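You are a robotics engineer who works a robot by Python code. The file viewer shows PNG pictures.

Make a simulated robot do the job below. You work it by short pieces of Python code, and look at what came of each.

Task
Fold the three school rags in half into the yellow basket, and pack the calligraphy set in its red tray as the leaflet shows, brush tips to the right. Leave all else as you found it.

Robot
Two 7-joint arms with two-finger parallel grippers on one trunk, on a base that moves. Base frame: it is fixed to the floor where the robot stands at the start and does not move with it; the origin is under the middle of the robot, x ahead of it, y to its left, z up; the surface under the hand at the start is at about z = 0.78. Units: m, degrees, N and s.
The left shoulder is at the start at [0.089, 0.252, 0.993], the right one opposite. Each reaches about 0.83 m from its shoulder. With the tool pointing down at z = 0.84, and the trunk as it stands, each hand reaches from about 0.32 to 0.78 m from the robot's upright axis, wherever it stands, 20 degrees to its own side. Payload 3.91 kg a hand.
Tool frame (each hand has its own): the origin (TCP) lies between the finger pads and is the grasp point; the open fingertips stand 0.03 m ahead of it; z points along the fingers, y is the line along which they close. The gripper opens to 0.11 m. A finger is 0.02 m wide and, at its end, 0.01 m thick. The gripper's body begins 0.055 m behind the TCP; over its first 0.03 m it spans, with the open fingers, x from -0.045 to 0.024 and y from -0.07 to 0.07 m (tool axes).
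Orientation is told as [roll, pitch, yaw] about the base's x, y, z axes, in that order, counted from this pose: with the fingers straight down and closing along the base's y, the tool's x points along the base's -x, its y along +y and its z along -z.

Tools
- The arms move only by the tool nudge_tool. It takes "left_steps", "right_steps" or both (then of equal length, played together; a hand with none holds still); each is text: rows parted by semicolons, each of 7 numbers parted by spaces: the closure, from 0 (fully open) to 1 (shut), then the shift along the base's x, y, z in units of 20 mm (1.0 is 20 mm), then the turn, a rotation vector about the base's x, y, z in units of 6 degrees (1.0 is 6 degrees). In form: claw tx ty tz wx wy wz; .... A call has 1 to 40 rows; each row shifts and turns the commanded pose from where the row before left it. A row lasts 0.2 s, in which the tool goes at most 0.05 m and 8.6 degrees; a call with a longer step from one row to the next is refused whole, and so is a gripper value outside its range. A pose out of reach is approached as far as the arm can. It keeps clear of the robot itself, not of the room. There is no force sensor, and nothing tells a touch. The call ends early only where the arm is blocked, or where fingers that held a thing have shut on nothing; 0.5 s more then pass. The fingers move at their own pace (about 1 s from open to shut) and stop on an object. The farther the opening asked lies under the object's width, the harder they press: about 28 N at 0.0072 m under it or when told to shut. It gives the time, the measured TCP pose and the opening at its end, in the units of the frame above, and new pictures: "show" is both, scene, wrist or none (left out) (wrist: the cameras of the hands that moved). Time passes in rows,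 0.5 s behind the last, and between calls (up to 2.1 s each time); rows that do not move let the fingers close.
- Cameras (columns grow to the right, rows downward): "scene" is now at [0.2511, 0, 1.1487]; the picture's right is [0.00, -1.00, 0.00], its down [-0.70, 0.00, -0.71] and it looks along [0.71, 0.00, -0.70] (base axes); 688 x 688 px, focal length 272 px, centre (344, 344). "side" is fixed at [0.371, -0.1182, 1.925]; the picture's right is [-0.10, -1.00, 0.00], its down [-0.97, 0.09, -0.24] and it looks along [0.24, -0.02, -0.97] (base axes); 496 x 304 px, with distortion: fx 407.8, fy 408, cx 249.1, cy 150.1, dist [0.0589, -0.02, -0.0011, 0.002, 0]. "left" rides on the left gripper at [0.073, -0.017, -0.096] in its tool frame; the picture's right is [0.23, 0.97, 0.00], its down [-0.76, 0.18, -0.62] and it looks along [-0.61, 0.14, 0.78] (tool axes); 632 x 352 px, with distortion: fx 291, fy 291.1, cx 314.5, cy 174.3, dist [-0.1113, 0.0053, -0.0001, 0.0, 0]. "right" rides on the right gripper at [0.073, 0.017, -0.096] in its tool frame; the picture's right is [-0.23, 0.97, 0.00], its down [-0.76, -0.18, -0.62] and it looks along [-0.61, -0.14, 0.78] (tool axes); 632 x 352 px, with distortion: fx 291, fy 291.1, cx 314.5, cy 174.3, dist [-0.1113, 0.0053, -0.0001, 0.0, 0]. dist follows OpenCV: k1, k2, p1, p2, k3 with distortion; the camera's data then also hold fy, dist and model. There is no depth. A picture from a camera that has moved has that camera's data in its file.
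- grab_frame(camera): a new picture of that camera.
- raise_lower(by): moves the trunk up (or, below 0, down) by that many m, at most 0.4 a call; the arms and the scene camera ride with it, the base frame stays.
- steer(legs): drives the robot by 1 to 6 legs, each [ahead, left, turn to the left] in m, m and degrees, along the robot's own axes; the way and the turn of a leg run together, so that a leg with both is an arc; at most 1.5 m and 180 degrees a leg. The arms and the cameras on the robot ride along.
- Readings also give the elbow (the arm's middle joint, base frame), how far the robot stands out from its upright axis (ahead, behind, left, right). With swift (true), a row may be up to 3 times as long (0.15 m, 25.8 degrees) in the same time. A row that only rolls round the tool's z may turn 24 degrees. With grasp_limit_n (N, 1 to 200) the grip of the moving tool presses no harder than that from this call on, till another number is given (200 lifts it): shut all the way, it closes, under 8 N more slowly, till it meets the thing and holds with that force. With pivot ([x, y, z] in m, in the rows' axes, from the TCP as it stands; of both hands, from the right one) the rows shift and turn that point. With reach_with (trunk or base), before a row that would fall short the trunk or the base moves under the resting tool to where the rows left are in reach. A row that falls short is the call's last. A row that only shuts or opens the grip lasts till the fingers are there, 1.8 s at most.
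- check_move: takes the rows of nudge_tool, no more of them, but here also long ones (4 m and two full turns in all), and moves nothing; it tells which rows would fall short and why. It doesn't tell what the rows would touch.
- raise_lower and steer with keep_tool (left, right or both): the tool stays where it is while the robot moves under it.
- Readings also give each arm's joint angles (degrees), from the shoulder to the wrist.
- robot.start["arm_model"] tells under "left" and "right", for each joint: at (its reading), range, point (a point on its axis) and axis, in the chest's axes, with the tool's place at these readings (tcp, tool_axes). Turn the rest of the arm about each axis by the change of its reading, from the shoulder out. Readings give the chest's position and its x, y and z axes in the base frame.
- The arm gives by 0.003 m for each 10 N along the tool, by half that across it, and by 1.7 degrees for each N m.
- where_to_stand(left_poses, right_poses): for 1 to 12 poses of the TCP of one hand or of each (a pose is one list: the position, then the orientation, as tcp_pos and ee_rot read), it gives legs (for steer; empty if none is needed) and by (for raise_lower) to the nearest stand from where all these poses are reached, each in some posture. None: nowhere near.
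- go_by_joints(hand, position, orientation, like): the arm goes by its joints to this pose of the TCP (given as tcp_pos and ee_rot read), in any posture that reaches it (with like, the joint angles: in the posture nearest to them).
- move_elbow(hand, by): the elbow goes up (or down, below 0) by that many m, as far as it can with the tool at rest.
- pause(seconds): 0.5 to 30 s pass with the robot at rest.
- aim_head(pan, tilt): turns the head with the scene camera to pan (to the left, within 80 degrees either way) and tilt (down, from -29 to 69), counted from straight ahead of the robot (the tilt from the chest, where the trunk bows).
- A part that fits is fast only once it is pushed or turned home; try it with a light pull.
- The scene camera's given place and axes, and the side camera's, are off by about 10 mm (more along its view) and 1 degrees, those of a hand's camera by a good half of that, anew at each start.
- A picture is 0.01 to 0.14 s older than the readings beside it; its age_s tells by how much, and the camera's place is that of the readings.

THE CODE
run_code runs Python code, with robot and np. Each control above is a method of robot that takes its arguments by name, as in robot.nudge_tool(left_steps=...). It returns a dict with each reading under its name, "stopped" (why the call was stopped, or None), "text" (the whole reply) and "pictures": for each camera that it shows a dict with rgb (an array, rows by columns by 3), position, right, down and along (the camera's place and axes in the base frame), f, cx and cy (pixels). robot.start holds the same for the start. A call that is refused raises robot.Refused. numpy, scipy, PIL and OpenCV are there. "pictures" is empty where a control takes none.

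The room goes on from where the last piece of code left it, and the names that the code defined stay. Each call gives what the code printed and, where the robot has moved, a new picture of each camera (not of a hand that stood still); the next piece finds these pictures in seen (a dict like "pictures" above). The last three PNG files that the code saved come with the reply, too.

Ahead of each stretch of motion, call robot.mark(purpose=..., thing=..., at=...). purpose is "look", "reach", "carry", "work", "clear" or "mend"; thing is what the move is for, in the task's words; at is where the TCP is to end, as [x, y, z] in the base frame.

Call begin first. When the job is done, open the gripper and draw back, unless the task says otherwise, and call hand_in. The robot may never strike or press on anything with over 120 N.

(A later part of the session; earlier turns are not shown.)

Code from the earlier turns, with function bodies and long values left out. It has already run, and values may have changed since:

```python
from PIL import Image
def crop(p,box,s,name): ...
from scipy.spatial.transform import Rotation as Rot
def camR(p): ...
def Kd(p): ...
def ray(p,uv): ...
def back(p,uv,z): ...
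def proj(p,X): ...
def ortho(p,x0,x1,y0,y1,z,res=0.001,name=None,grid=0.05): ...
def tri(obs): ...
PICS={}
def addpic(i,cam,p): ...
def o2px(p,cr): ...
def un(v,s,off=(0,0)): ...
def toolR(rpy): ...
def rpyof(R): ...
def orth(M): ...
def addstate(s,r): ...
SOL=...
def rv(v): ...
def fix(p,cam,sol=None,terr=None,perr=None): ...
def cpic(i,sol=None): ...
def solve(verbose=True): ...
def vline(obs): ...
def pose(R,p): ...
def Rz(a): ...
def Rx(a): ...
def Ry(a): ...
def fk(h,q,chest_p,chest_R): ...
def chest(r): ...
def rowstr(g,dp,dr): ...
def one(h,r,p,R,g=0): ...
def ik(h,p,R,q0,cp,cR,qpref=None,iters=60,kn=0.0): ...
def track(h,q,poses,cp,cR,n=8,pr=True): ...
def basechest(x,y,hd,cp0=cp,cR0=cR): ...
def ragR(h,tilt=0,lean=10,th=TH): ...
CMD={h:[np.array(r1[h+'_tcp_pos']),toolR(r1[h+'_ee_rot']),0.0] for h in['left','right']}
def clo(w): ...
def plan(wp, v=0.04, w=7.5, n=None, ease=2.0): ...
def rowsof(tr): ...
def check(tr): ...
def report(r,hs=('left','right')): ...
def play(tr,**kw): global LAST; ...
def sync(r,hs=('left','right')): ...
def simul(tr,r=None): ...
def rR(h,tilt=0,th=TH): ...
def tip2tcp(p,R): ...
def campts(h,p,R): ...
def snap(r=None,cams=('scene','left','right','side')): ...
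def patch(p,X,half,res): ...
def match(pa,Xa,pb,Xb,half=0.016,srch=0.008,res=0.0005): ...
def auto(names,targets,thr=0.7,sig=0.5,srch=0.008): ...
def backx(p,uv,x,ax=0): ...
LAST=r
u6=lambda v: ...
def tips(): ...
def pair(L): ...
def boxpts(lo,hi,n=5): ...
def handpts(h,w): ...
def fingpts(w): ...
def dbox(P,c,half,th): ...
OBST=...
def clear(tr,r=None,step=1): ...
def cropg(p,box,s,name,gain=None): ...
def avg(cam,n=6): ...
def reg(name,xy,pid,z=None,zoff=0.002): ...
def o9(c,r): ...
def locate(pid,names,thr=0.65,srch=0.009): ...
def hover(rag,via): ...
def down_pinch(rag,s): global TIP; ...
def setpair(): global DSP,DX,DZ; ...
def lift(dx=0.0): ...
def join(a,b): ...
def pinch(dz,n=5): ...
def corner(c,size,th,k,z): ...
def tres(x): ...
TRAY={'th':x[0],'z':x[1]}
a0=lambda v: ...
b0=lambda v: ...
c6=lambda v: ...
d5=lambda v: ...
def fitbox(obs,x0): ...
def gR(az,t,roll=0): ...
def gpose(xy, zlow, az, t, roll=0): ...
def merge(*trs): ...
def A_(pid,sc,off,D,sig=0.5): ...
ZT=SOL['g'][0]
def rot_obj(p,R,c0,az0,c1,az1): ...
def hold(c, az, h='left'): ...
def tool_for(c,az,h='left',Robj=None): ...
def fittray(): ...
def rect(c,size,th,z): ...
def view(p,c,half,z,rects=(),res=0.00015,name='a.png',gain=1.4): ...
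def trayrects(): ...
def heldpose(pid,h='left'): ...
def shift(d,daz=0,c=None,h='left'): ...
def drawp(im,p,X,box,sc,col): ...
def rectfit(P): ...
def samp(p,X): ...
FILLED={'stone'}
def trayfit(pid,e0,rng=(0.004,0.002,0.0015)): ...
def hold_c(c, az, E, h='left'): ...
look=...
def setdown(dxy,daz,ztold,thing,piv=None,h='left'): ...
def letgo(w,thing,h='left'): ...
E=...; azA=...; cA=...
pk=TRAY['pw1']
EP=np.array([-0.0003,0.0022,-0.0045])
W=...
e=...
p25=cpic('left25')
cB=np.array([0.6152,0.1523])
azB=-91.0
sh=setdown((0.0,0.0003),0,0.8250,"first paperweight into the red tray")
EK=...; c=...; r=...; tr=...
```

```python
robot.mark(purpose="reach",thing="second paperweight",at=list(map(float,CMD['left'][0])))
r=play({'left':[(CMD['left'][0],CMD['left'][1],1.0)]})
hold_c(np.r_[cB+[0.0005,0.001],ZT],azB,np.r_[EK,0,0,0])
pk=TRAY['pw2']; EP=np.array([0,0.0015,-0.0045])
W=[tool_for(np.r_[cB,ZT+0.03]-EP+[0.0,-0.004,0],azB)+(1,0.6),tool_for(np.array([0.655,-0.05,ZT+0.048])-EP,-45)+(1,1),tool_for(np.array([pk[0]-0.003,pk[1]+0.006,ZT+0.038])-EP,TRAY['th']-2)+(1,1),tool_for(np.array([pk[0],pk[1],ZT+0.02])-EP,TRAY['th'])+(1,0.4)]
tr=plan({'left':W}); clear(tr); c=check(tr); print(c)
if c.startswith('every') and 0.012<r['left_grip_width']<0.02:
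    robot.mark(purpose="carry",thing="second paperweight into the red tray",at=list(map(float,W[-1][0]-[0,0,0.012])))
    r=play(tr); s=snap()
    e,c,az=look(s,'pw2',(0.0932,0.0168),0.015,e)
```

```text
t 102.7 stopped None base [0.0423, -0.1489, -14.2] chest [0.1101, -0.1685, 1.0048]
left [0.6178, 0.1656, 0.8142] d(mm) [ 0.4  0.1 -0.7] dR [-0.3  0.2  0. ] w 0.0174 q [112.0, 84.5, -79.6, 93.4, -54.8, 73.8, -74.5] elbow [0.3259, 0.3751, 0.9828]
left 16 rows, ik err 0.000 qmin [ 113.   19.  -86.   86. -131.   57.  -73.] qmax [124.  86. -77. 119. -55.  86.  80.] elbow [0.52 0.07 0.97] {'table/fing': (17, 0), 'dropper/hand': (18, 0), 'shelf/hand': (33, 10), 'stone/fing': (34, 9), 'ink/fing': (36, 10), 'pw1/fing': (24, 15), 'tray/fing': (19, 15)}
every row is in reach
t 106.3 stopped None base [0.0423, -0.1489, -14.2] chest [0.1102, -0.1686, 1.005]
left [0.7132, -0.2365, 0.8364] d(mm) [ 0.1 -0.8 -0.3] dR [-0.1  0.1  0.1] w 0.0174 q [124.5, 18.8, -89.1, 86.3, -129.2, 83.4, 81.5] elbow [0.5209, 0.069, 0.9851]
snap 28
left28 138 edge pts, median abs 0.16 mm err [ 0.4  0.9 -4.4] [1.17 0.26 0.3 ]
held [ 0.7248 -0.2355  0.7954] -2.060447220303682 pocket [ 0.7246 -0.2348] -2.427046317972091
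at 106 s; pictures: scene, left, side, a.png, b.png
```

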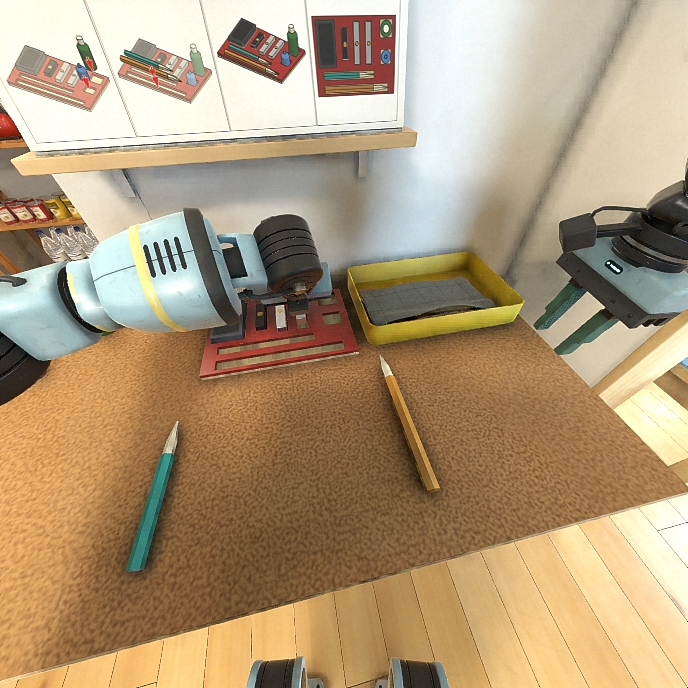

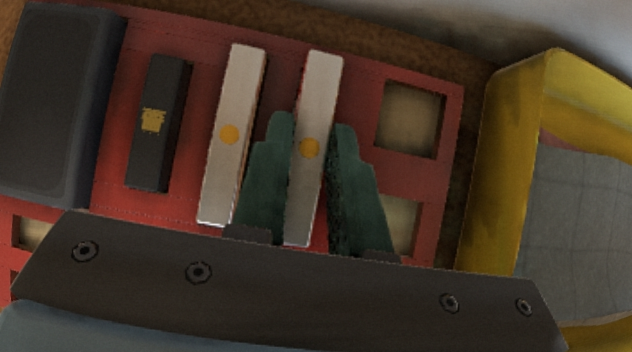

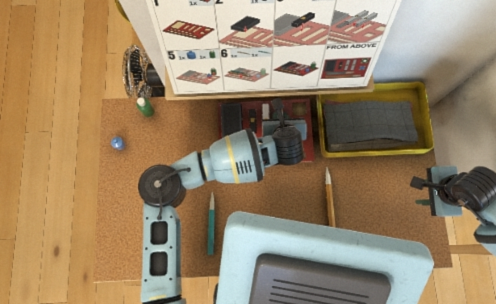

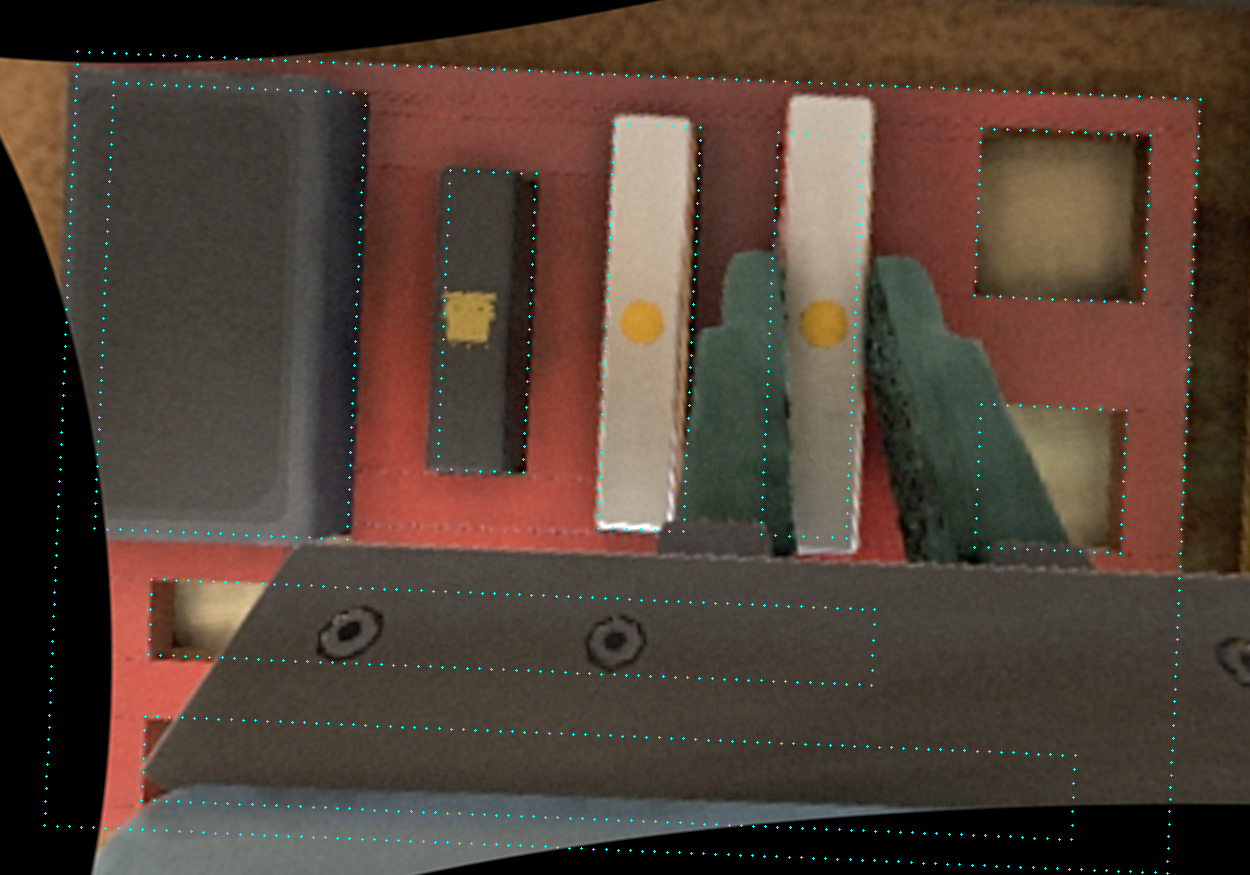

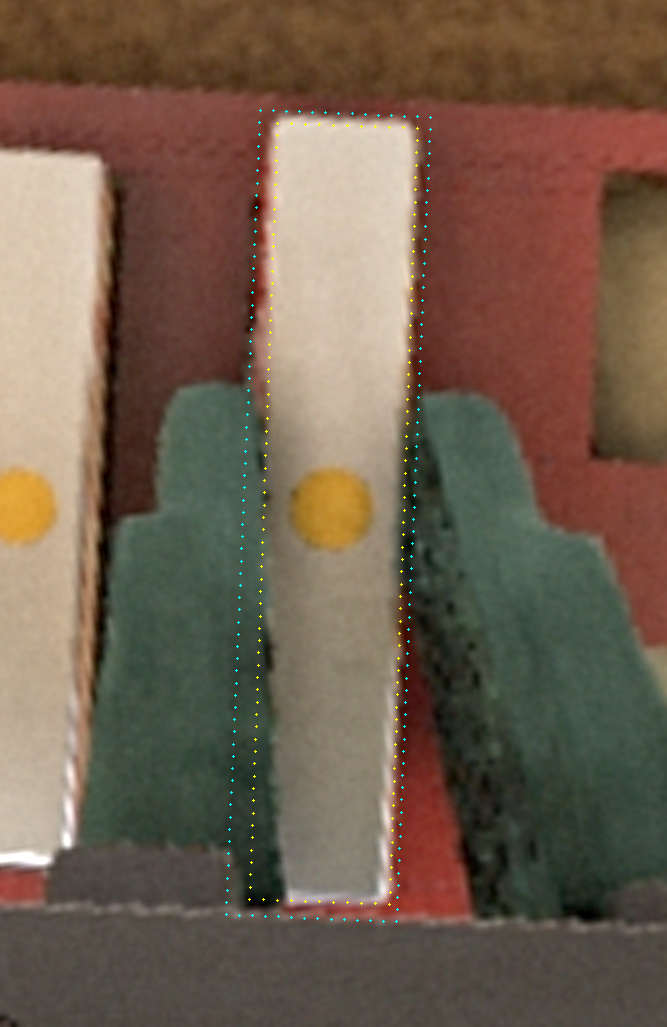

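```python
sh=setdown((-0.0005,0.0006),-0.3,0.8253,"second paperweight into the red tray")
if sh<0.0015:
    letgo(0.026,"second paperweight"); FILLED.add('pw2'); OBST['pw2']=((0.7246,-0.2348,0.789),(0.047,0.0085,0.008),-2.43)
    cD=np.array([0.6917,0.2310]); EK=np.array([-0.003,-0.0008,-0.003]); RG=gR(-2.4,38); pG=np.r_[cD,ZT+0.024]-0.0203*RG[:,2]-EK
    p0,R0_,g0=CMD['left']
    tr=plan({'left':[(p0+[-0.002,0,0.02],R0_,g0,0.6),((0.665,-0.12,0.862),RG,clo(0.04),1),(pG+[-0.04,-0.05,0.036],RG,clo(0.052),1.1),(pG+[-0.024,0,0.022],RG,clo(0.052),0.7),(pG,RG,clo(0.05),0.45)]}); clear(tr); c=check(tr); print(c,pG)
    if c.startswith('every'):
        robot.mark(purpose="reach",thing="blue water dropper",at=list(map(float,pG)))
        r=play(tr); s=snap(); SOL['tool'][(s,'left')]=np.r_[EK,0,0,0]
        def circ(c,r): a=np.linspace(0,2*np.pi,25)[:-1]; return np.c_[c[0]+r*np.cos(a),c[1]+r*np.sin(a),0*a]
        f,_=view(cpic('left'+s),cD,(0.04,0.05),ZT+0.032,[(circ(cD,0.015),(255,255,0))],0.0001,'a.png',1.1)
        cropg(PICS['scene'+s][1],(190,280,370,390),7,'b.png')
```

```text
t 107.4 stopped None base [0.0423, -0.1489, -14.2] chest [0.1102, -0.1685, 1.005]
left [0.7124, -0.2353, 0.8254] d(mm) [-0.2 -0.2 -0.2] dR [-0.2  0.1 -0.2] w 0.0174 q [123.5, 19.1, -89.5, 86.7, -130.1, 82.4, 81.7] elbow [0.5212, 0.0708, 0.9791]
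short by 0.1 mm
t 108.0 stopped None base [0.0423, -0.1489, -14.2] chest [0.1101, -0.1685, 1.005]
left [0.7128, -0.2351, 0.8256] d(mm) [ 0.2 -0.   0. ] dR [-0.1  0.2 -0.2] w 0.0255 q [123.5, 19.1, -89.5, 86.7, -130.1, 82.4, 81.6] elbow [0.5212, 0.0708, 0.9791]
left 17 rows, ik err 0.000 qmin [ 122.   19.  -90.   87. -130.   55.   41.] qmax [ 126.   94.  -86.  126. -114.   89.   84.] elbow [0.3  0.39 0.99] {'table/fing': (13, 16), 'tray/fing': (15, 0), 'pw1/fing': (10, 0), 'pw2/fing': (7, 0), 'ink/fing': (33, 3), 'shelf/hand': (38, 3), 'stone/fing': (32, 4), 'dropper/fing': (8, 16)}
every row is in reach [0.6822 0.2323 0.8187]
t 111.8 stopped None base [0.0422, -0.1489, -14.2] chest [0.1103, -0.1684, 1.0057]
left [0.6825, 0.2332, 0.8179] d(mm) [ 0.3  0.9 -0.8] dR [-0.1  0.  -0.4] w 0.0504 q [115.2, 90.2, -83.8, 110.5, -115.1, 54.4, 40.3] elbow [0.296, 0.3879, 0.992]
snap 29
at 112 s; pictures: scene, left, side, a.png, b.png
```

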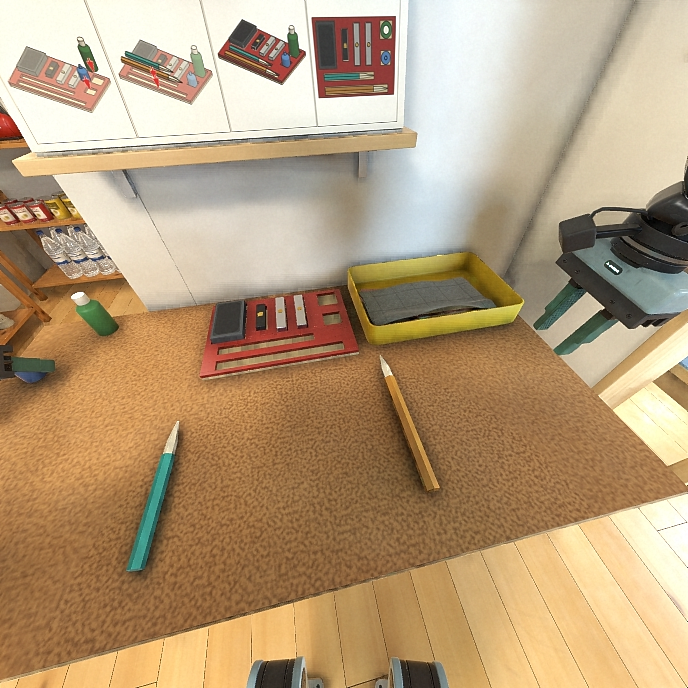

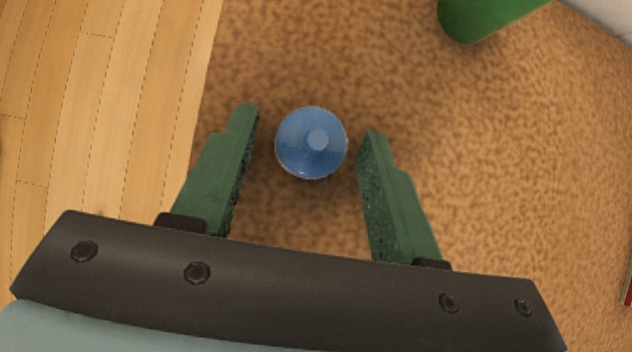

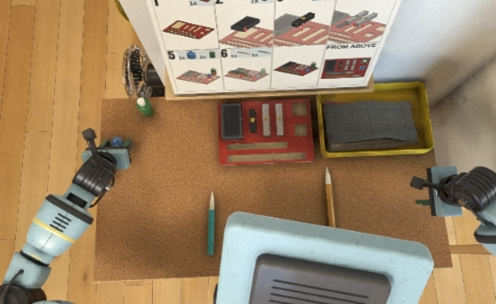

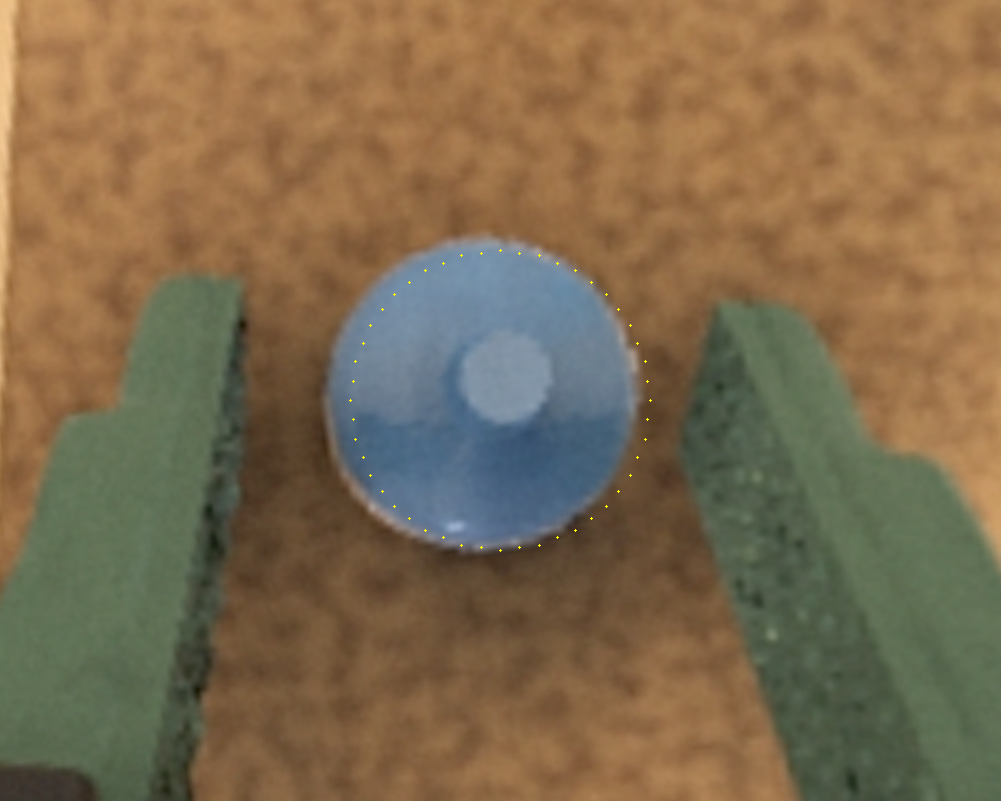

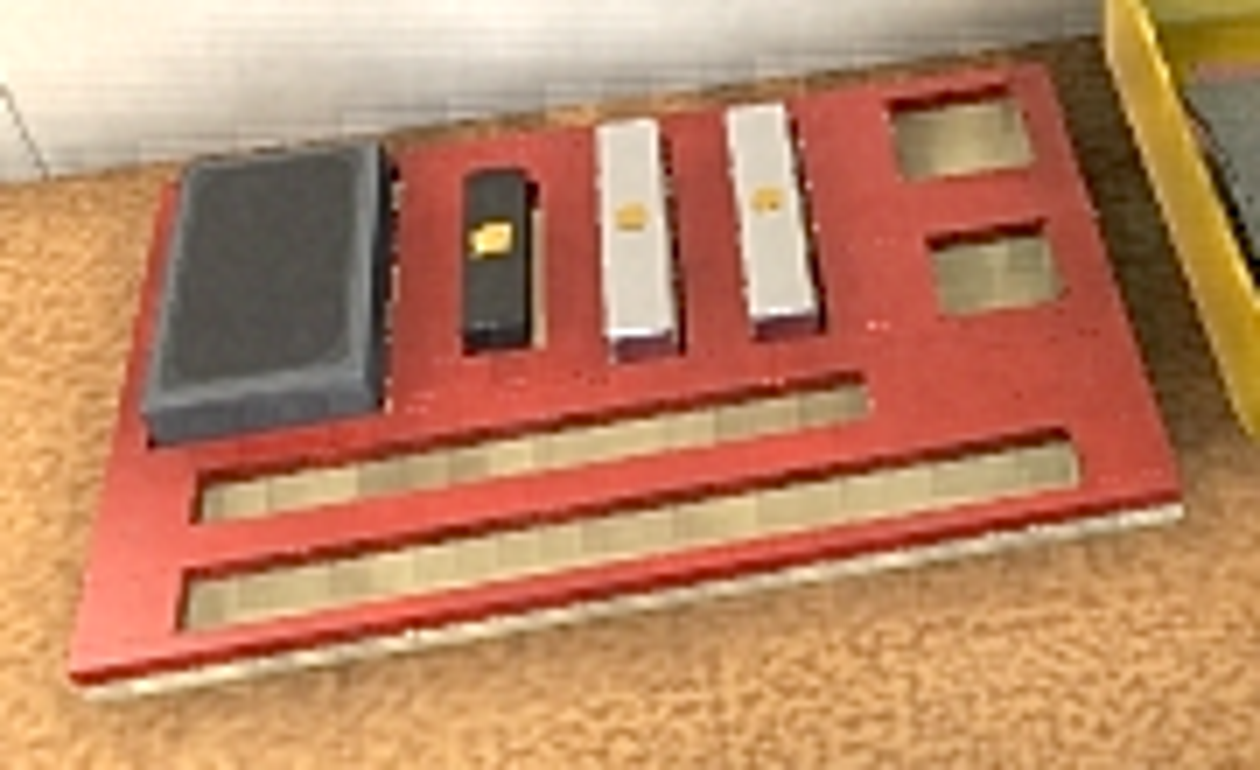

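```python
OBST.pop('dropper')
robot.mark(purpose="reach",thing="blue water dropper",at=list(map(float,CMD['left'][0])))
r=play({'left':[(CMD['left'][0],CMD['left'][1],1.0)]},grasp_limit_n=10)
hold_c(np.r_[0.6923,0.2328,ZT],-2.4,np.r_[EK,0,0,0])
pk=TRAY['drop']; EP=np.array([0.0005,0.001,-0.0045])
W=[tool_for(np.r_[0.69,0.228,ZT+0.028]-EP,-2.4)+(1,0.6),tool_for(np.array([0.675,0.0,ZT+0.045])-EP,-2.4)+(1,1),tool_for(np.array([pk[0]-0.002,pk[1]+0.008,ZT+0.038])-EP,-2.4)+(1,1),tool_for(np.array([pk[0],pk[1],ZT+0.021])-EP,-2.4)+(1,0.4)]
tr=plan({'left':W}); clear(tr); c=check(tr); print(c)
if c.startswith('every') and 0.026<r['left_grip_width']<0.035:
    robot.mark(purpose="carry",thing="blue water dropper into the red tray",at=list(map(float,W[-1][0]-[0,0,0.014])))
    r=play(tr); s=snap()
    e,c,az=look(s,'drop',(0.031,0.031),0.032,e)
```

```text
t 113.8 stopped None base [0.0423, -0.1489, -14.2] chest [0.1103, -0.1684, 1.0056]
left [0.6823, 0.2322, 0.8177] d(mm) [ 0.1 -0.1 -1. ] dR [-0.  -0.1 -0.3] w 0.0306 q [115.1, 90.2, -83.7, 110.7, -115.3, 54.4, 40.5] elbow [0.296, 0.3879, 0.992]
left 17 rows, ik err 0.000 qmin [ 116.   10.  -85.   84. -132.   56.   40.] qmax [ 123.   91.  -80.  123. -113.   93.   84.] elbow [0.52 0.02 0.97] {'table/fing': (20, 0), 'stone/fing': (34, 9), 'shelf/hand': (39, 12), 'pw1/fing': (35, 11), 'pw2/fing': (34, 12), 'tray/fing': (22, 16), 'rimN/hand': (30, 16), 'rimL/hand': (30, 16), 'rimL/fing': (35, 16)}
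every row is in reach
Traceback (most recent call last):
  File "code61", line 11, in <module>
    r=play(tr); s=snap()
  File "code12", line 46, in play
    r=robot.nudge_tool(**rowsof(tr),**kw); LAST=r
Refused: row 6 steps farther than a row can; nothing moved
at 114 s; pictures: scene, left, side
```

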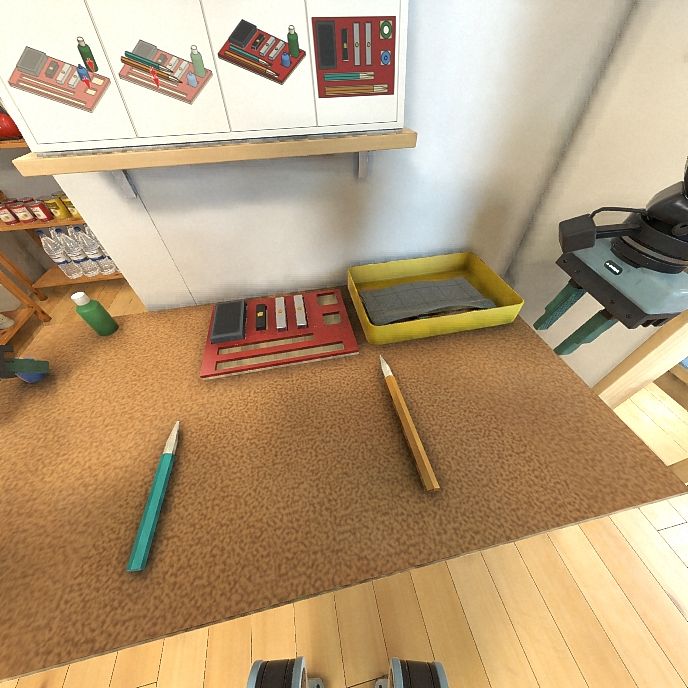

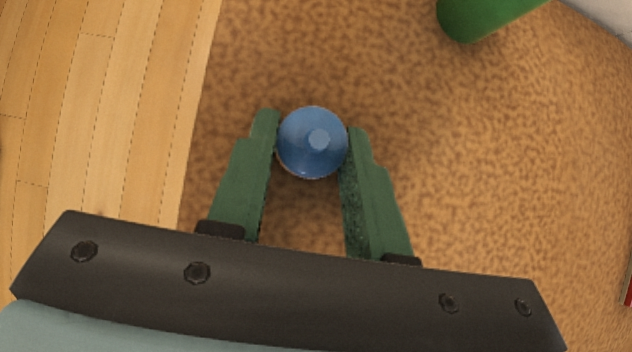

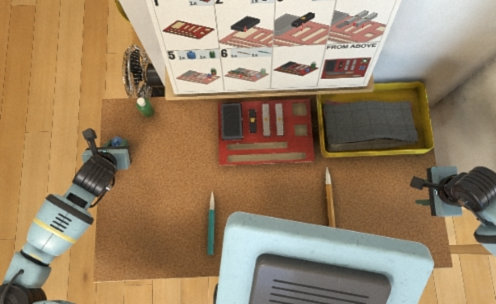

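```python
plan0=plan
def plan(wp,v=0.04,w=7.5,**kw):
    for _ in range(12):
        tr=plan0(wp,v=v,w=w,**kw); ok=True
        for h,L in tr.items():
            P=np.array([CMD[h][0]]+[a[0] for a in L]); Rs=Rot.from_matrix(np.array([CMD[h][1]]+[a[1] for a in L]))
            if np.linalg.norm(np.diff(P,axis=0),axis=1).max()>0.047 or np.degrees((Rs[1:]*Rs[:-1].inv()).magnitude()).max()>8.4: ok=False
        if ok: return tr
        v*=0.95; w*=0.95
    raise RuntimeError
tr=plan({'left':W}); clear(tr); c=check(tr); print(c)
if c.startswith('every'):
    robot.mark(purpose="carry",thing="blue water dropper into the red tray",at=list(map(float,W[-1][0]-[0,0,0.014])))
    r=play(tr); s=snap()
    e,c,az=look(s,'drop',(0.031,0.031),0.032,e)
```

```text
left 19 rows, ik err 0.000 qmin [ 116.   10.  -85.   84. -132.   56.   40.] qmax [ 123.   91.  -80.  123. -113.   93.   84.] elbow [0.52 0.02 0.97] {'table/fing': (20, 0), 'stone/fing': (34, 11), 'ink/fing': (40, 12), 'pw1/fing': (36, 13), 'shelf/hand': (39, 14), 'pw2/fing': (33, 14), 'tray/fing': (22, 18), 'rimN/hand': (30, 18), 'rimL/hand': (30, 18), 'rimL/fing': (35, 18)}
every row is in reach
t 117.9 stopped None base [0.0423, -0.1489, -14.2] chest [0.1104, -0.1685, 1.0055]
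left [0.6776, -0.293, 0.8388] d(mm) [ 0.8 -0.5 -1.4] dR [-0.3  0.1 -0.1] w 0.0306 q [121.7, 10.1, -85.0, 83.6, -132.5, 89.3, 83.5] elbow [0.5159, 0.0191, 0.971]
snap 30
left30 122 edge pts, median abs 0.33 mm err [ 1.1  1.6 -5.3] [0.18 0.2  0.55]
held [ 0.6914 -0.292   0.7944] -1.991253933175466 pocket [ 0.6902 -0.2921] -2.427046317972091
at 118 s; pictures: scene, left, side, a.png, b.png
```

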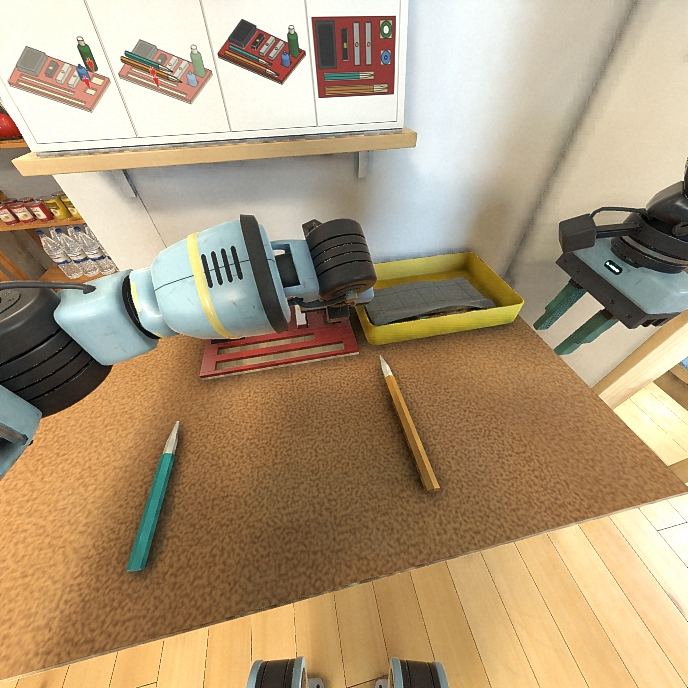

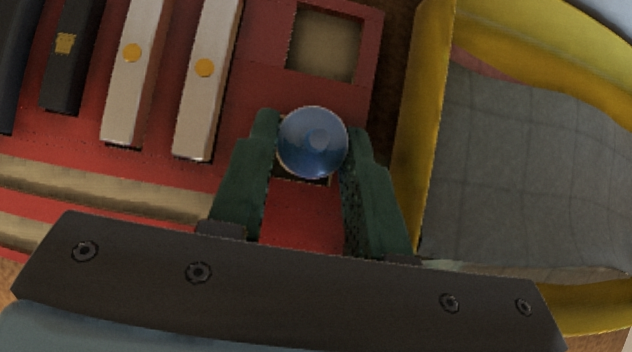

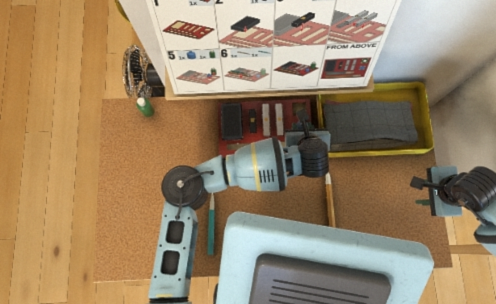

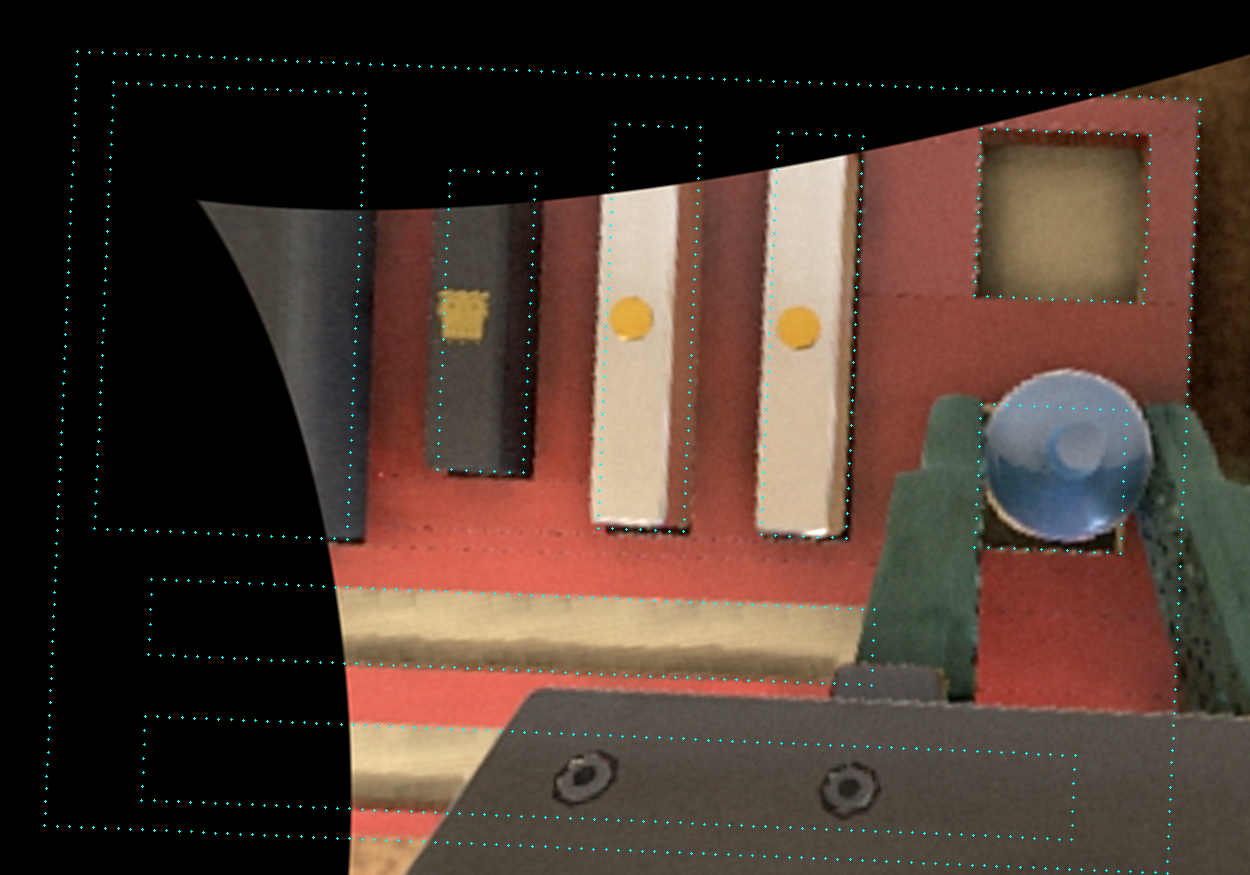

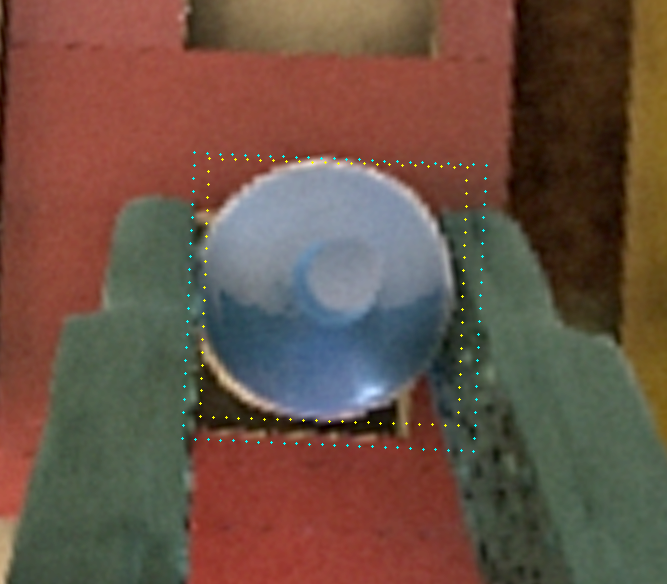

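```python
sh=setdown((-0.0015,-0.0006),0,0.8258,"blue water dropper into the red tray")
if sh<0.002:
    letgo(0.042,"blue water dropper"); FILLED.add('drop'); OBST['dropper']=((0.6902,-0.2921,0.804),(0.0155,0.0155,0.022),0)
    cT=np.array([0.7880,0.1470]); EK=np.array([-0.0025,-0.0005,-0.003]); RG=gR(-6,48); pG=np.r_[cT,ZT+0.048]-0.0173*RG[:,2]-EK
    p0,R0_,g0=CMD['left']
    tr=plan({'left':[(p0+[-0.012,0,0.022],R0_,g0,0.6),(p0+[-0.026,0.006,0.048],R0_,g0,0.8),((0.665,-0.05,0.875),gR(-5,45),clo(0.055),1),(pG+[-0.06,-0.004,0.026],RG,clo(0.06),1),(pG,RG,clo(0.058),0.5)]}); clear(tr); c=check(tr); print(c,pG)
    if c.startswith('every'):
        robot.mark(purpose="reach",thing="green ink bottle",at=list(map(float,pG)))
        r=play(tr); s=snap(); SOL['tool'][(s,'left')]=np.r_[EK,0,0,0]
        p=cpic('left'+s); box2=(220,20,420,220); crop(p,box2,5,'a.png'); im=np.array(Image.open('a.png')).copy()
        for z_,r_ in[(ZT,0.018),(ZT+0.065,0.018),(ZT+0.086,0.0105)]: drawp(im,p,circ(cT,r_)+[0,0,z_],np.array(box2),5,(255,255,0))
        Image.fromarray(im).save('a.png')
        cropg(PICS['scene'+s][1],(190,280,370,390),7,'b.png')
```

```text
t 119.0 stopped None base [0.0423, -0.1489, -14.2] chest [0.1104, -0.1685, 1.0055]
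left [0.6762, -0.293, 0.8259] d(mm) [ 0.9  0.1 -1.3] dR [-0.3  0.1 -0.1] w 0.0306 q [120.6, 10.1, -85.7, 83.8, -133.6, 88.6, 84.3] elbow [0.5162, 0.0189, 0.964]
short by 0.1 mm
t 119.6 stopped None base [0.0423, -0.1489, -14.2] chest [0.1103, -0.1685, 1.0055]
left [0.676, -0.293, 0.8269] d(mm) [ 0.7  0.1 -0.3] dR [-0.3  0.1 -0.1] w 0.0417 q [120.6, 10.1, -85.7, 83.8, -133.5, 88.6, 84.3] elbow [0.5162, 0.0189, 0.964]
left 20 rows, ik err 0.000 qmin [ 117.   10.  -86.   84. -134.   51.   47.] qmax [ 124.   81.  -81.  124. -126.   96.   87.] elbow [0.38 0.34 0.98] {'rimN/hand': (21, 0), 'rimL/hand': (21, 0), 'rimL/fing': (13, 0), 'table/fing': (26, 0), 'tray/fing': (14, 0), 'pw2/fing': (21, 0), 'dropper/fing': (3, 0), 'bottle/fing': (8, 19), 'cap/fing': (15, 19), 'farwall/fing': (38, 19), 'bottle/hand': (40, 19), 'cap/hand': (37, 19)}
every row is in reach [0.7777 0.1488 0.8382]
t 123.9 stopped None base [0.0422, -0.1489, -14.2] chest [0.1105, -0.1684, 1.0052]
left [0.7781, 0.1483, 0.8373] d(mm) [ 0.4 -0.5 -0.9] dR [-0.3  0.1  0. ] w 0.0594 q [117.1, 72.7, -83.9, 99.2, -125.8, 50.4, 47.3] elbow [0.3849, 0.3408, 0.9768]
snap 31
at 124 s; pictures: scene, left, side, a.png, b.png
```

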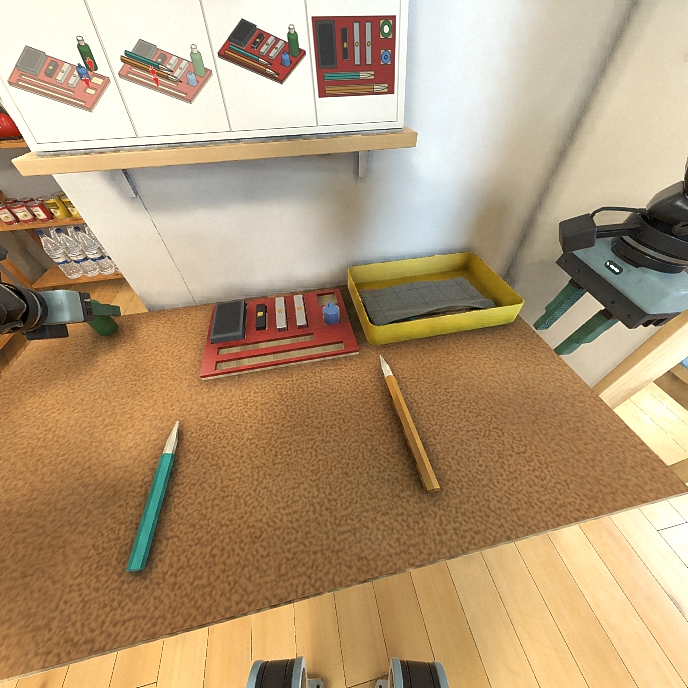

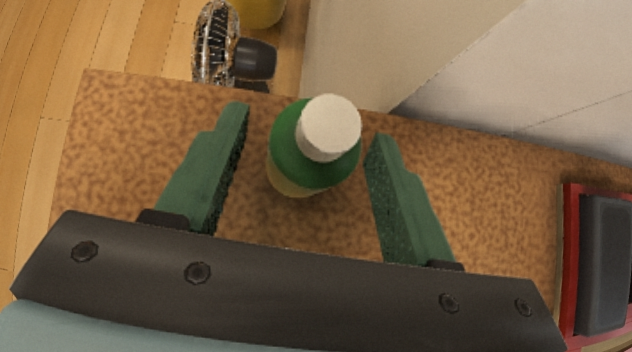

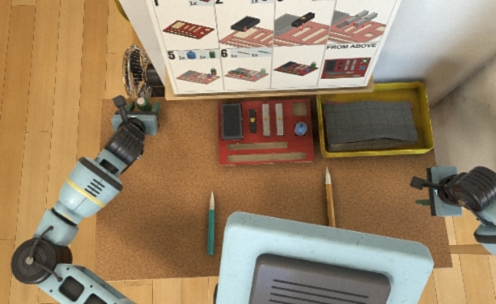

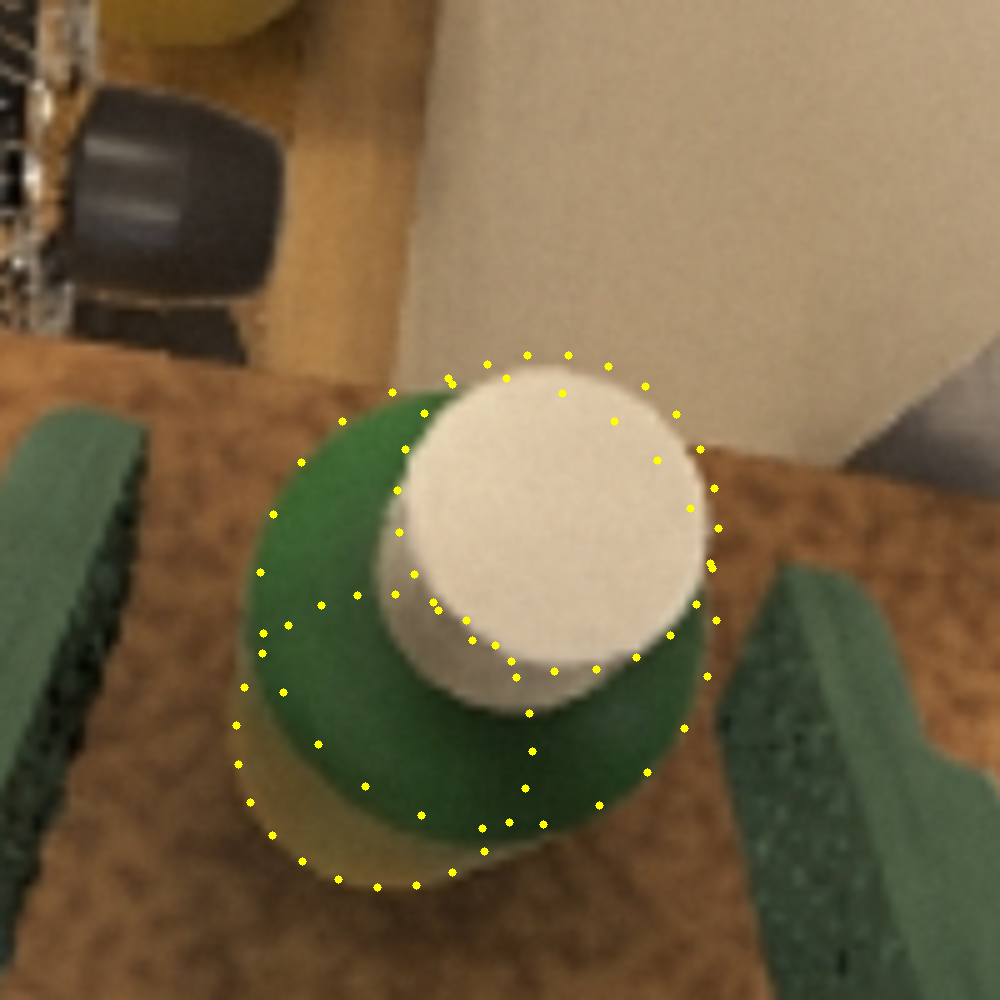

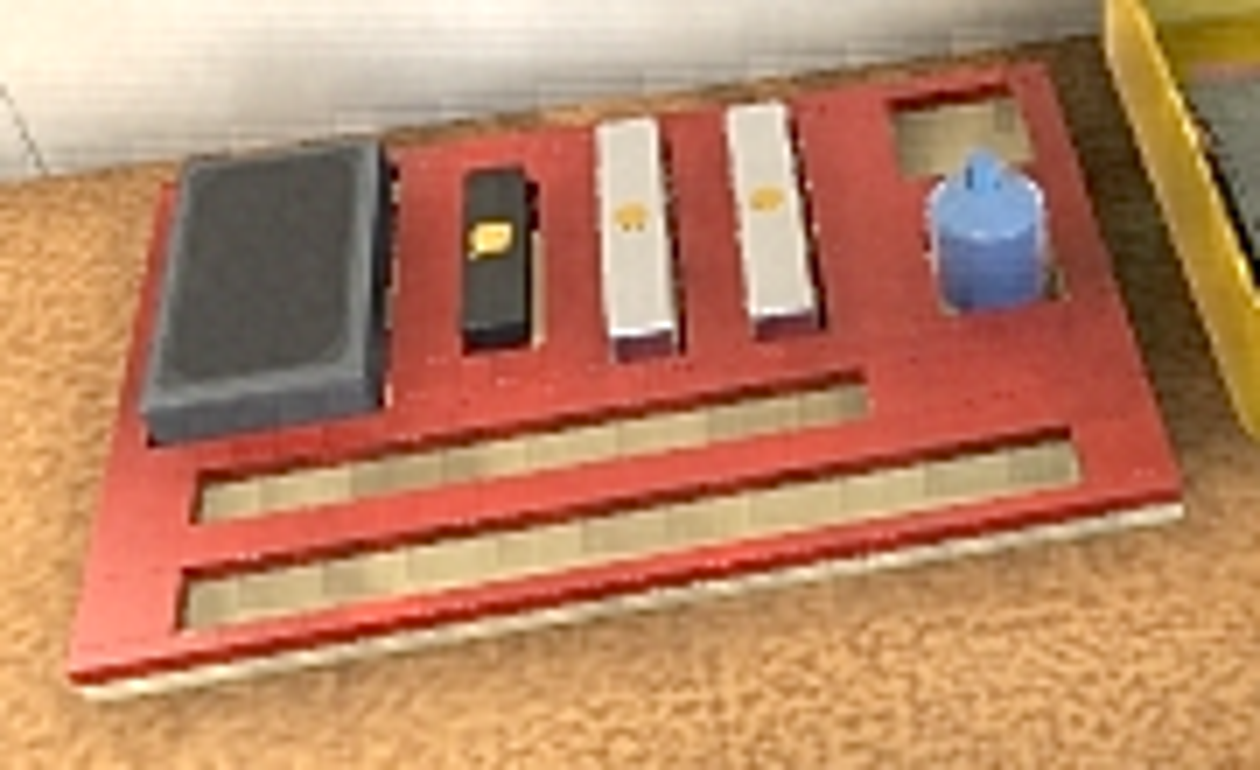

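```python
OBST.pop('bottle'); OBST.pop('cap')
robot.mark(purpose="reach",thing="green ink bottle",at=list(map(float,CMD['left'][0])))
r=play({'left':[(CMD['left'][0],CMD['left'][1],1.0)]},grasp_limit_n=10)
hold_c(np.r_[cT+[-0.0002,0.0003],ZT],-6,np.r_[EK,0,0,0])
pk=TRAY['bottle']; EP=np.array([0.0012,0.0012,-0.005])
W=[tool_for(np.r_[0.783,0.144,ZT+0.026]-EP,-6)+(1,0.6),tool_for(np.array([0.755,0.0,ZT+0.04])-EP,-6)+(1,1),tool_for(np.array([pk[0],pk[1]+0.008,ZT+0.036])-EP,-6)+(1,1),tool_for(np.array([pk[0],pk[1],ZT+0.021])-EP,-6)+(1,0.4)]
tr=plan({'left':W}); clear(tr); c=check(tr); print(c)
if c.startswith('every') and 0.030<r['left_grip_width']<0.04:
    robot.mark(purpose="carry",thing="green ink bottle into the red tray",at=list(map(float,W[-1][0]-[0,0,0.014])))
    r=play(tr); s=snap()
    e,c,az=look(s,'bottle',(0.036,0.036),0.0,e)
    crop(p,box2,5,'b.png'); im=np.array(Image.open('b.png')).copy()
    for z_,r_ in[(c[2],0.018),(c[2]+0.063,0.018),(c[2]+0.086,0.010)]: drawp(im,p,circ(c,r_)+[0,0,z_],np.array(box2),5,(255,255,0))
    drawp(im,p,rect(pk[:2],pk[2:],TRAY['th'],TRAY['z']),np.array(box2),5,(0,255,255))
    Image.fromarray(im).save('b.png')
```

```text
t 126.3 stopped None base [0.0423, -0.1489, -14.2] chest [0.1104, -0.1685, 1.0052]
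left [0.7781, 0.1485, 0.8374] d(mm) [ 0.4 -0.3 -0.8] dR [-0.3  0.   0. ] w 0.0363 q [117.0, 72.7, -83.8, 99.2, -125.9, 50.5, 47.3] elbow [0.3849, 0.3408, 0.9768]
left 16 rows, ik err 0.000 qmin [ 118.   10.  -86.   76. -141.   52.   46.] qmax [ 124.   74.  -82.  110. -124.   82.   77.] elbow [0.52 0.02 0.98] {'shelf/hand': (18, 6), 'leaflet/hand': (39, 6), 'rimL/hand': (39, 15), 'rimL/fing': (39, 15), 'dropper/hand': (38, 15), 'dropper/fing': (38, 15)}
every row is in reach
t 130.0 stopped None base [0.0423, -0.1489, -14.2] chest [0.1104, -0.1685, 1.0055]
left [0.7404, -0.2942, 0.8601] d(mm) [ 0.4  0.3 -0.3] dR [-0.2  0.2  0. ] w 0.0363 q [122.4, 10.0, -85.5, 75.9, -140.6, 79.6, 77.3] elbow [0.5159, 0.0179, 0.975]
snap 32
left32 25 edge pts, median abs 0.10 mm err [-0.   1.6 -2.5] [0.17 0.18 0.08]
held [ 0.752  -0.2943  0.7988] -5.914467856083024 pocket [ 0.7533 -0.2949] -2.427046317972091
at 130 s; pictures: scene, left, side, a.png, b.png
```

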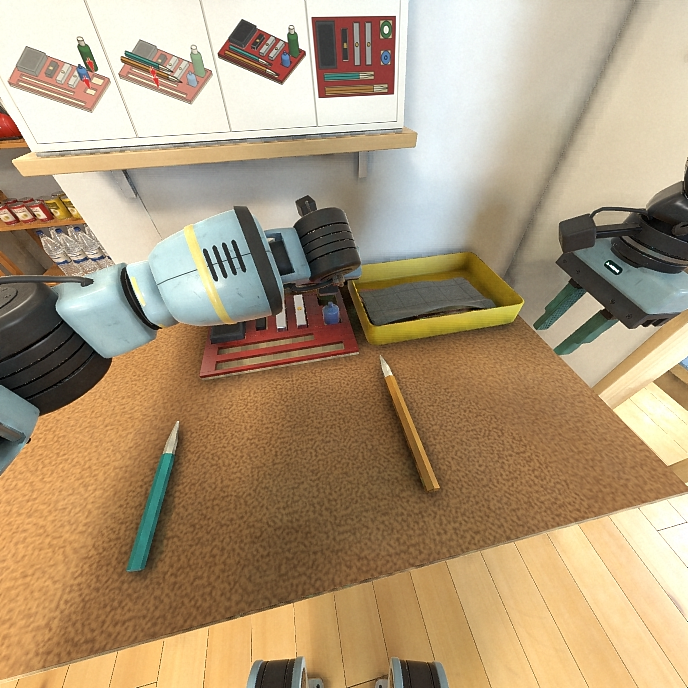

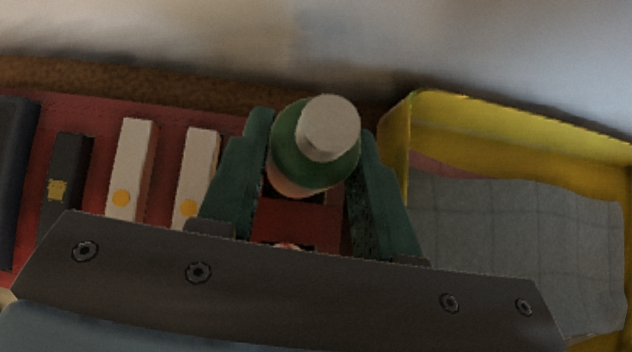

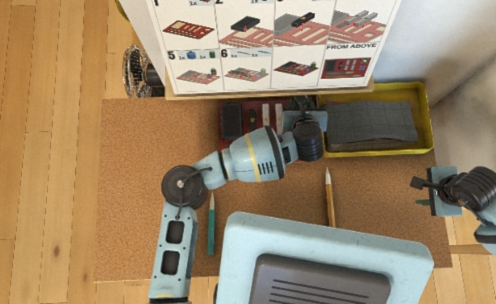

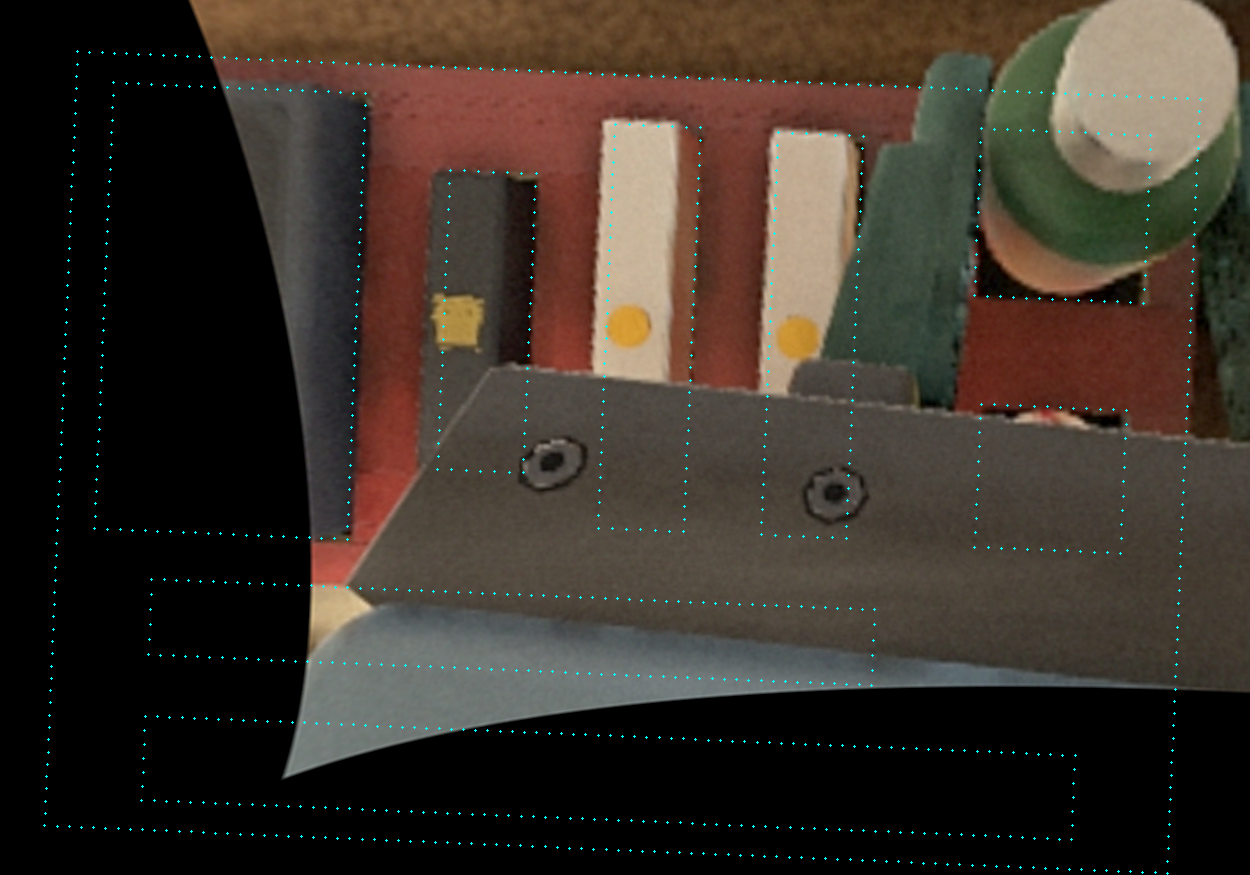

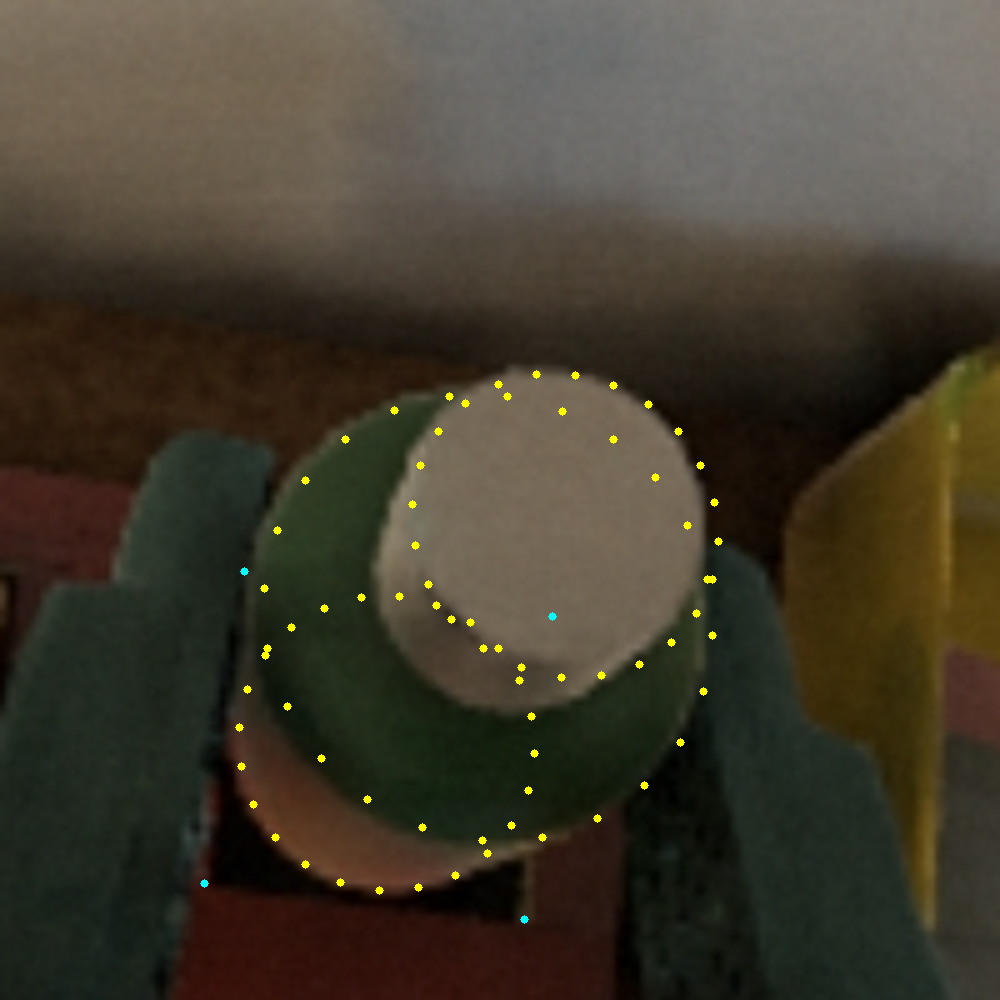

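```python
sh=setdown((0.0007,-0.0015),0,0.8455,"green ink bottle into the red tray")
s=snap(); cropg(PICS['scene'+s][1],(280,270,370,350),12,'c.png')
ims=[]
for pid in['left10','right13','scene18']:
    f_,im=view(cpic(pid),(0.465,-0.345),(0.13,0.03),ZT+0.007,(),0.0002,None,1.2); ims.append(im)
Image.fromarray(np.hstack(ims)).save('a.png')
ims=[]
for pid in['left13','right2','left6','scene18']:
    f_,im=view(cpic(pid),(0.447,-0.02),(0.1,0.025),ZT+0.006,(),0.0002,None,1.2); ims.append(im)
Image.fromarray(np.hstack(ims)).save('b.png')
```

```text
t 131.1 stopped None base [0.0423, -0.1489, -14.2] chest [0.1104, -0.1685, 1.0055]
left [0.7415, -0.2961, 0.8454] d(mm) [ 0.8 -0.1 -0.4] dR [-0.3  0.2  0. ] w 0.0363 q [121.1, 9.6, -86.2, 75.2, -141.7, 78.5, 77.9] elbow [0.516, 0.016, 0.967]
short by -0.1 mm
snap 33
at 131 s; pictures: scene, left, side, c.png, a.png, b.png
```

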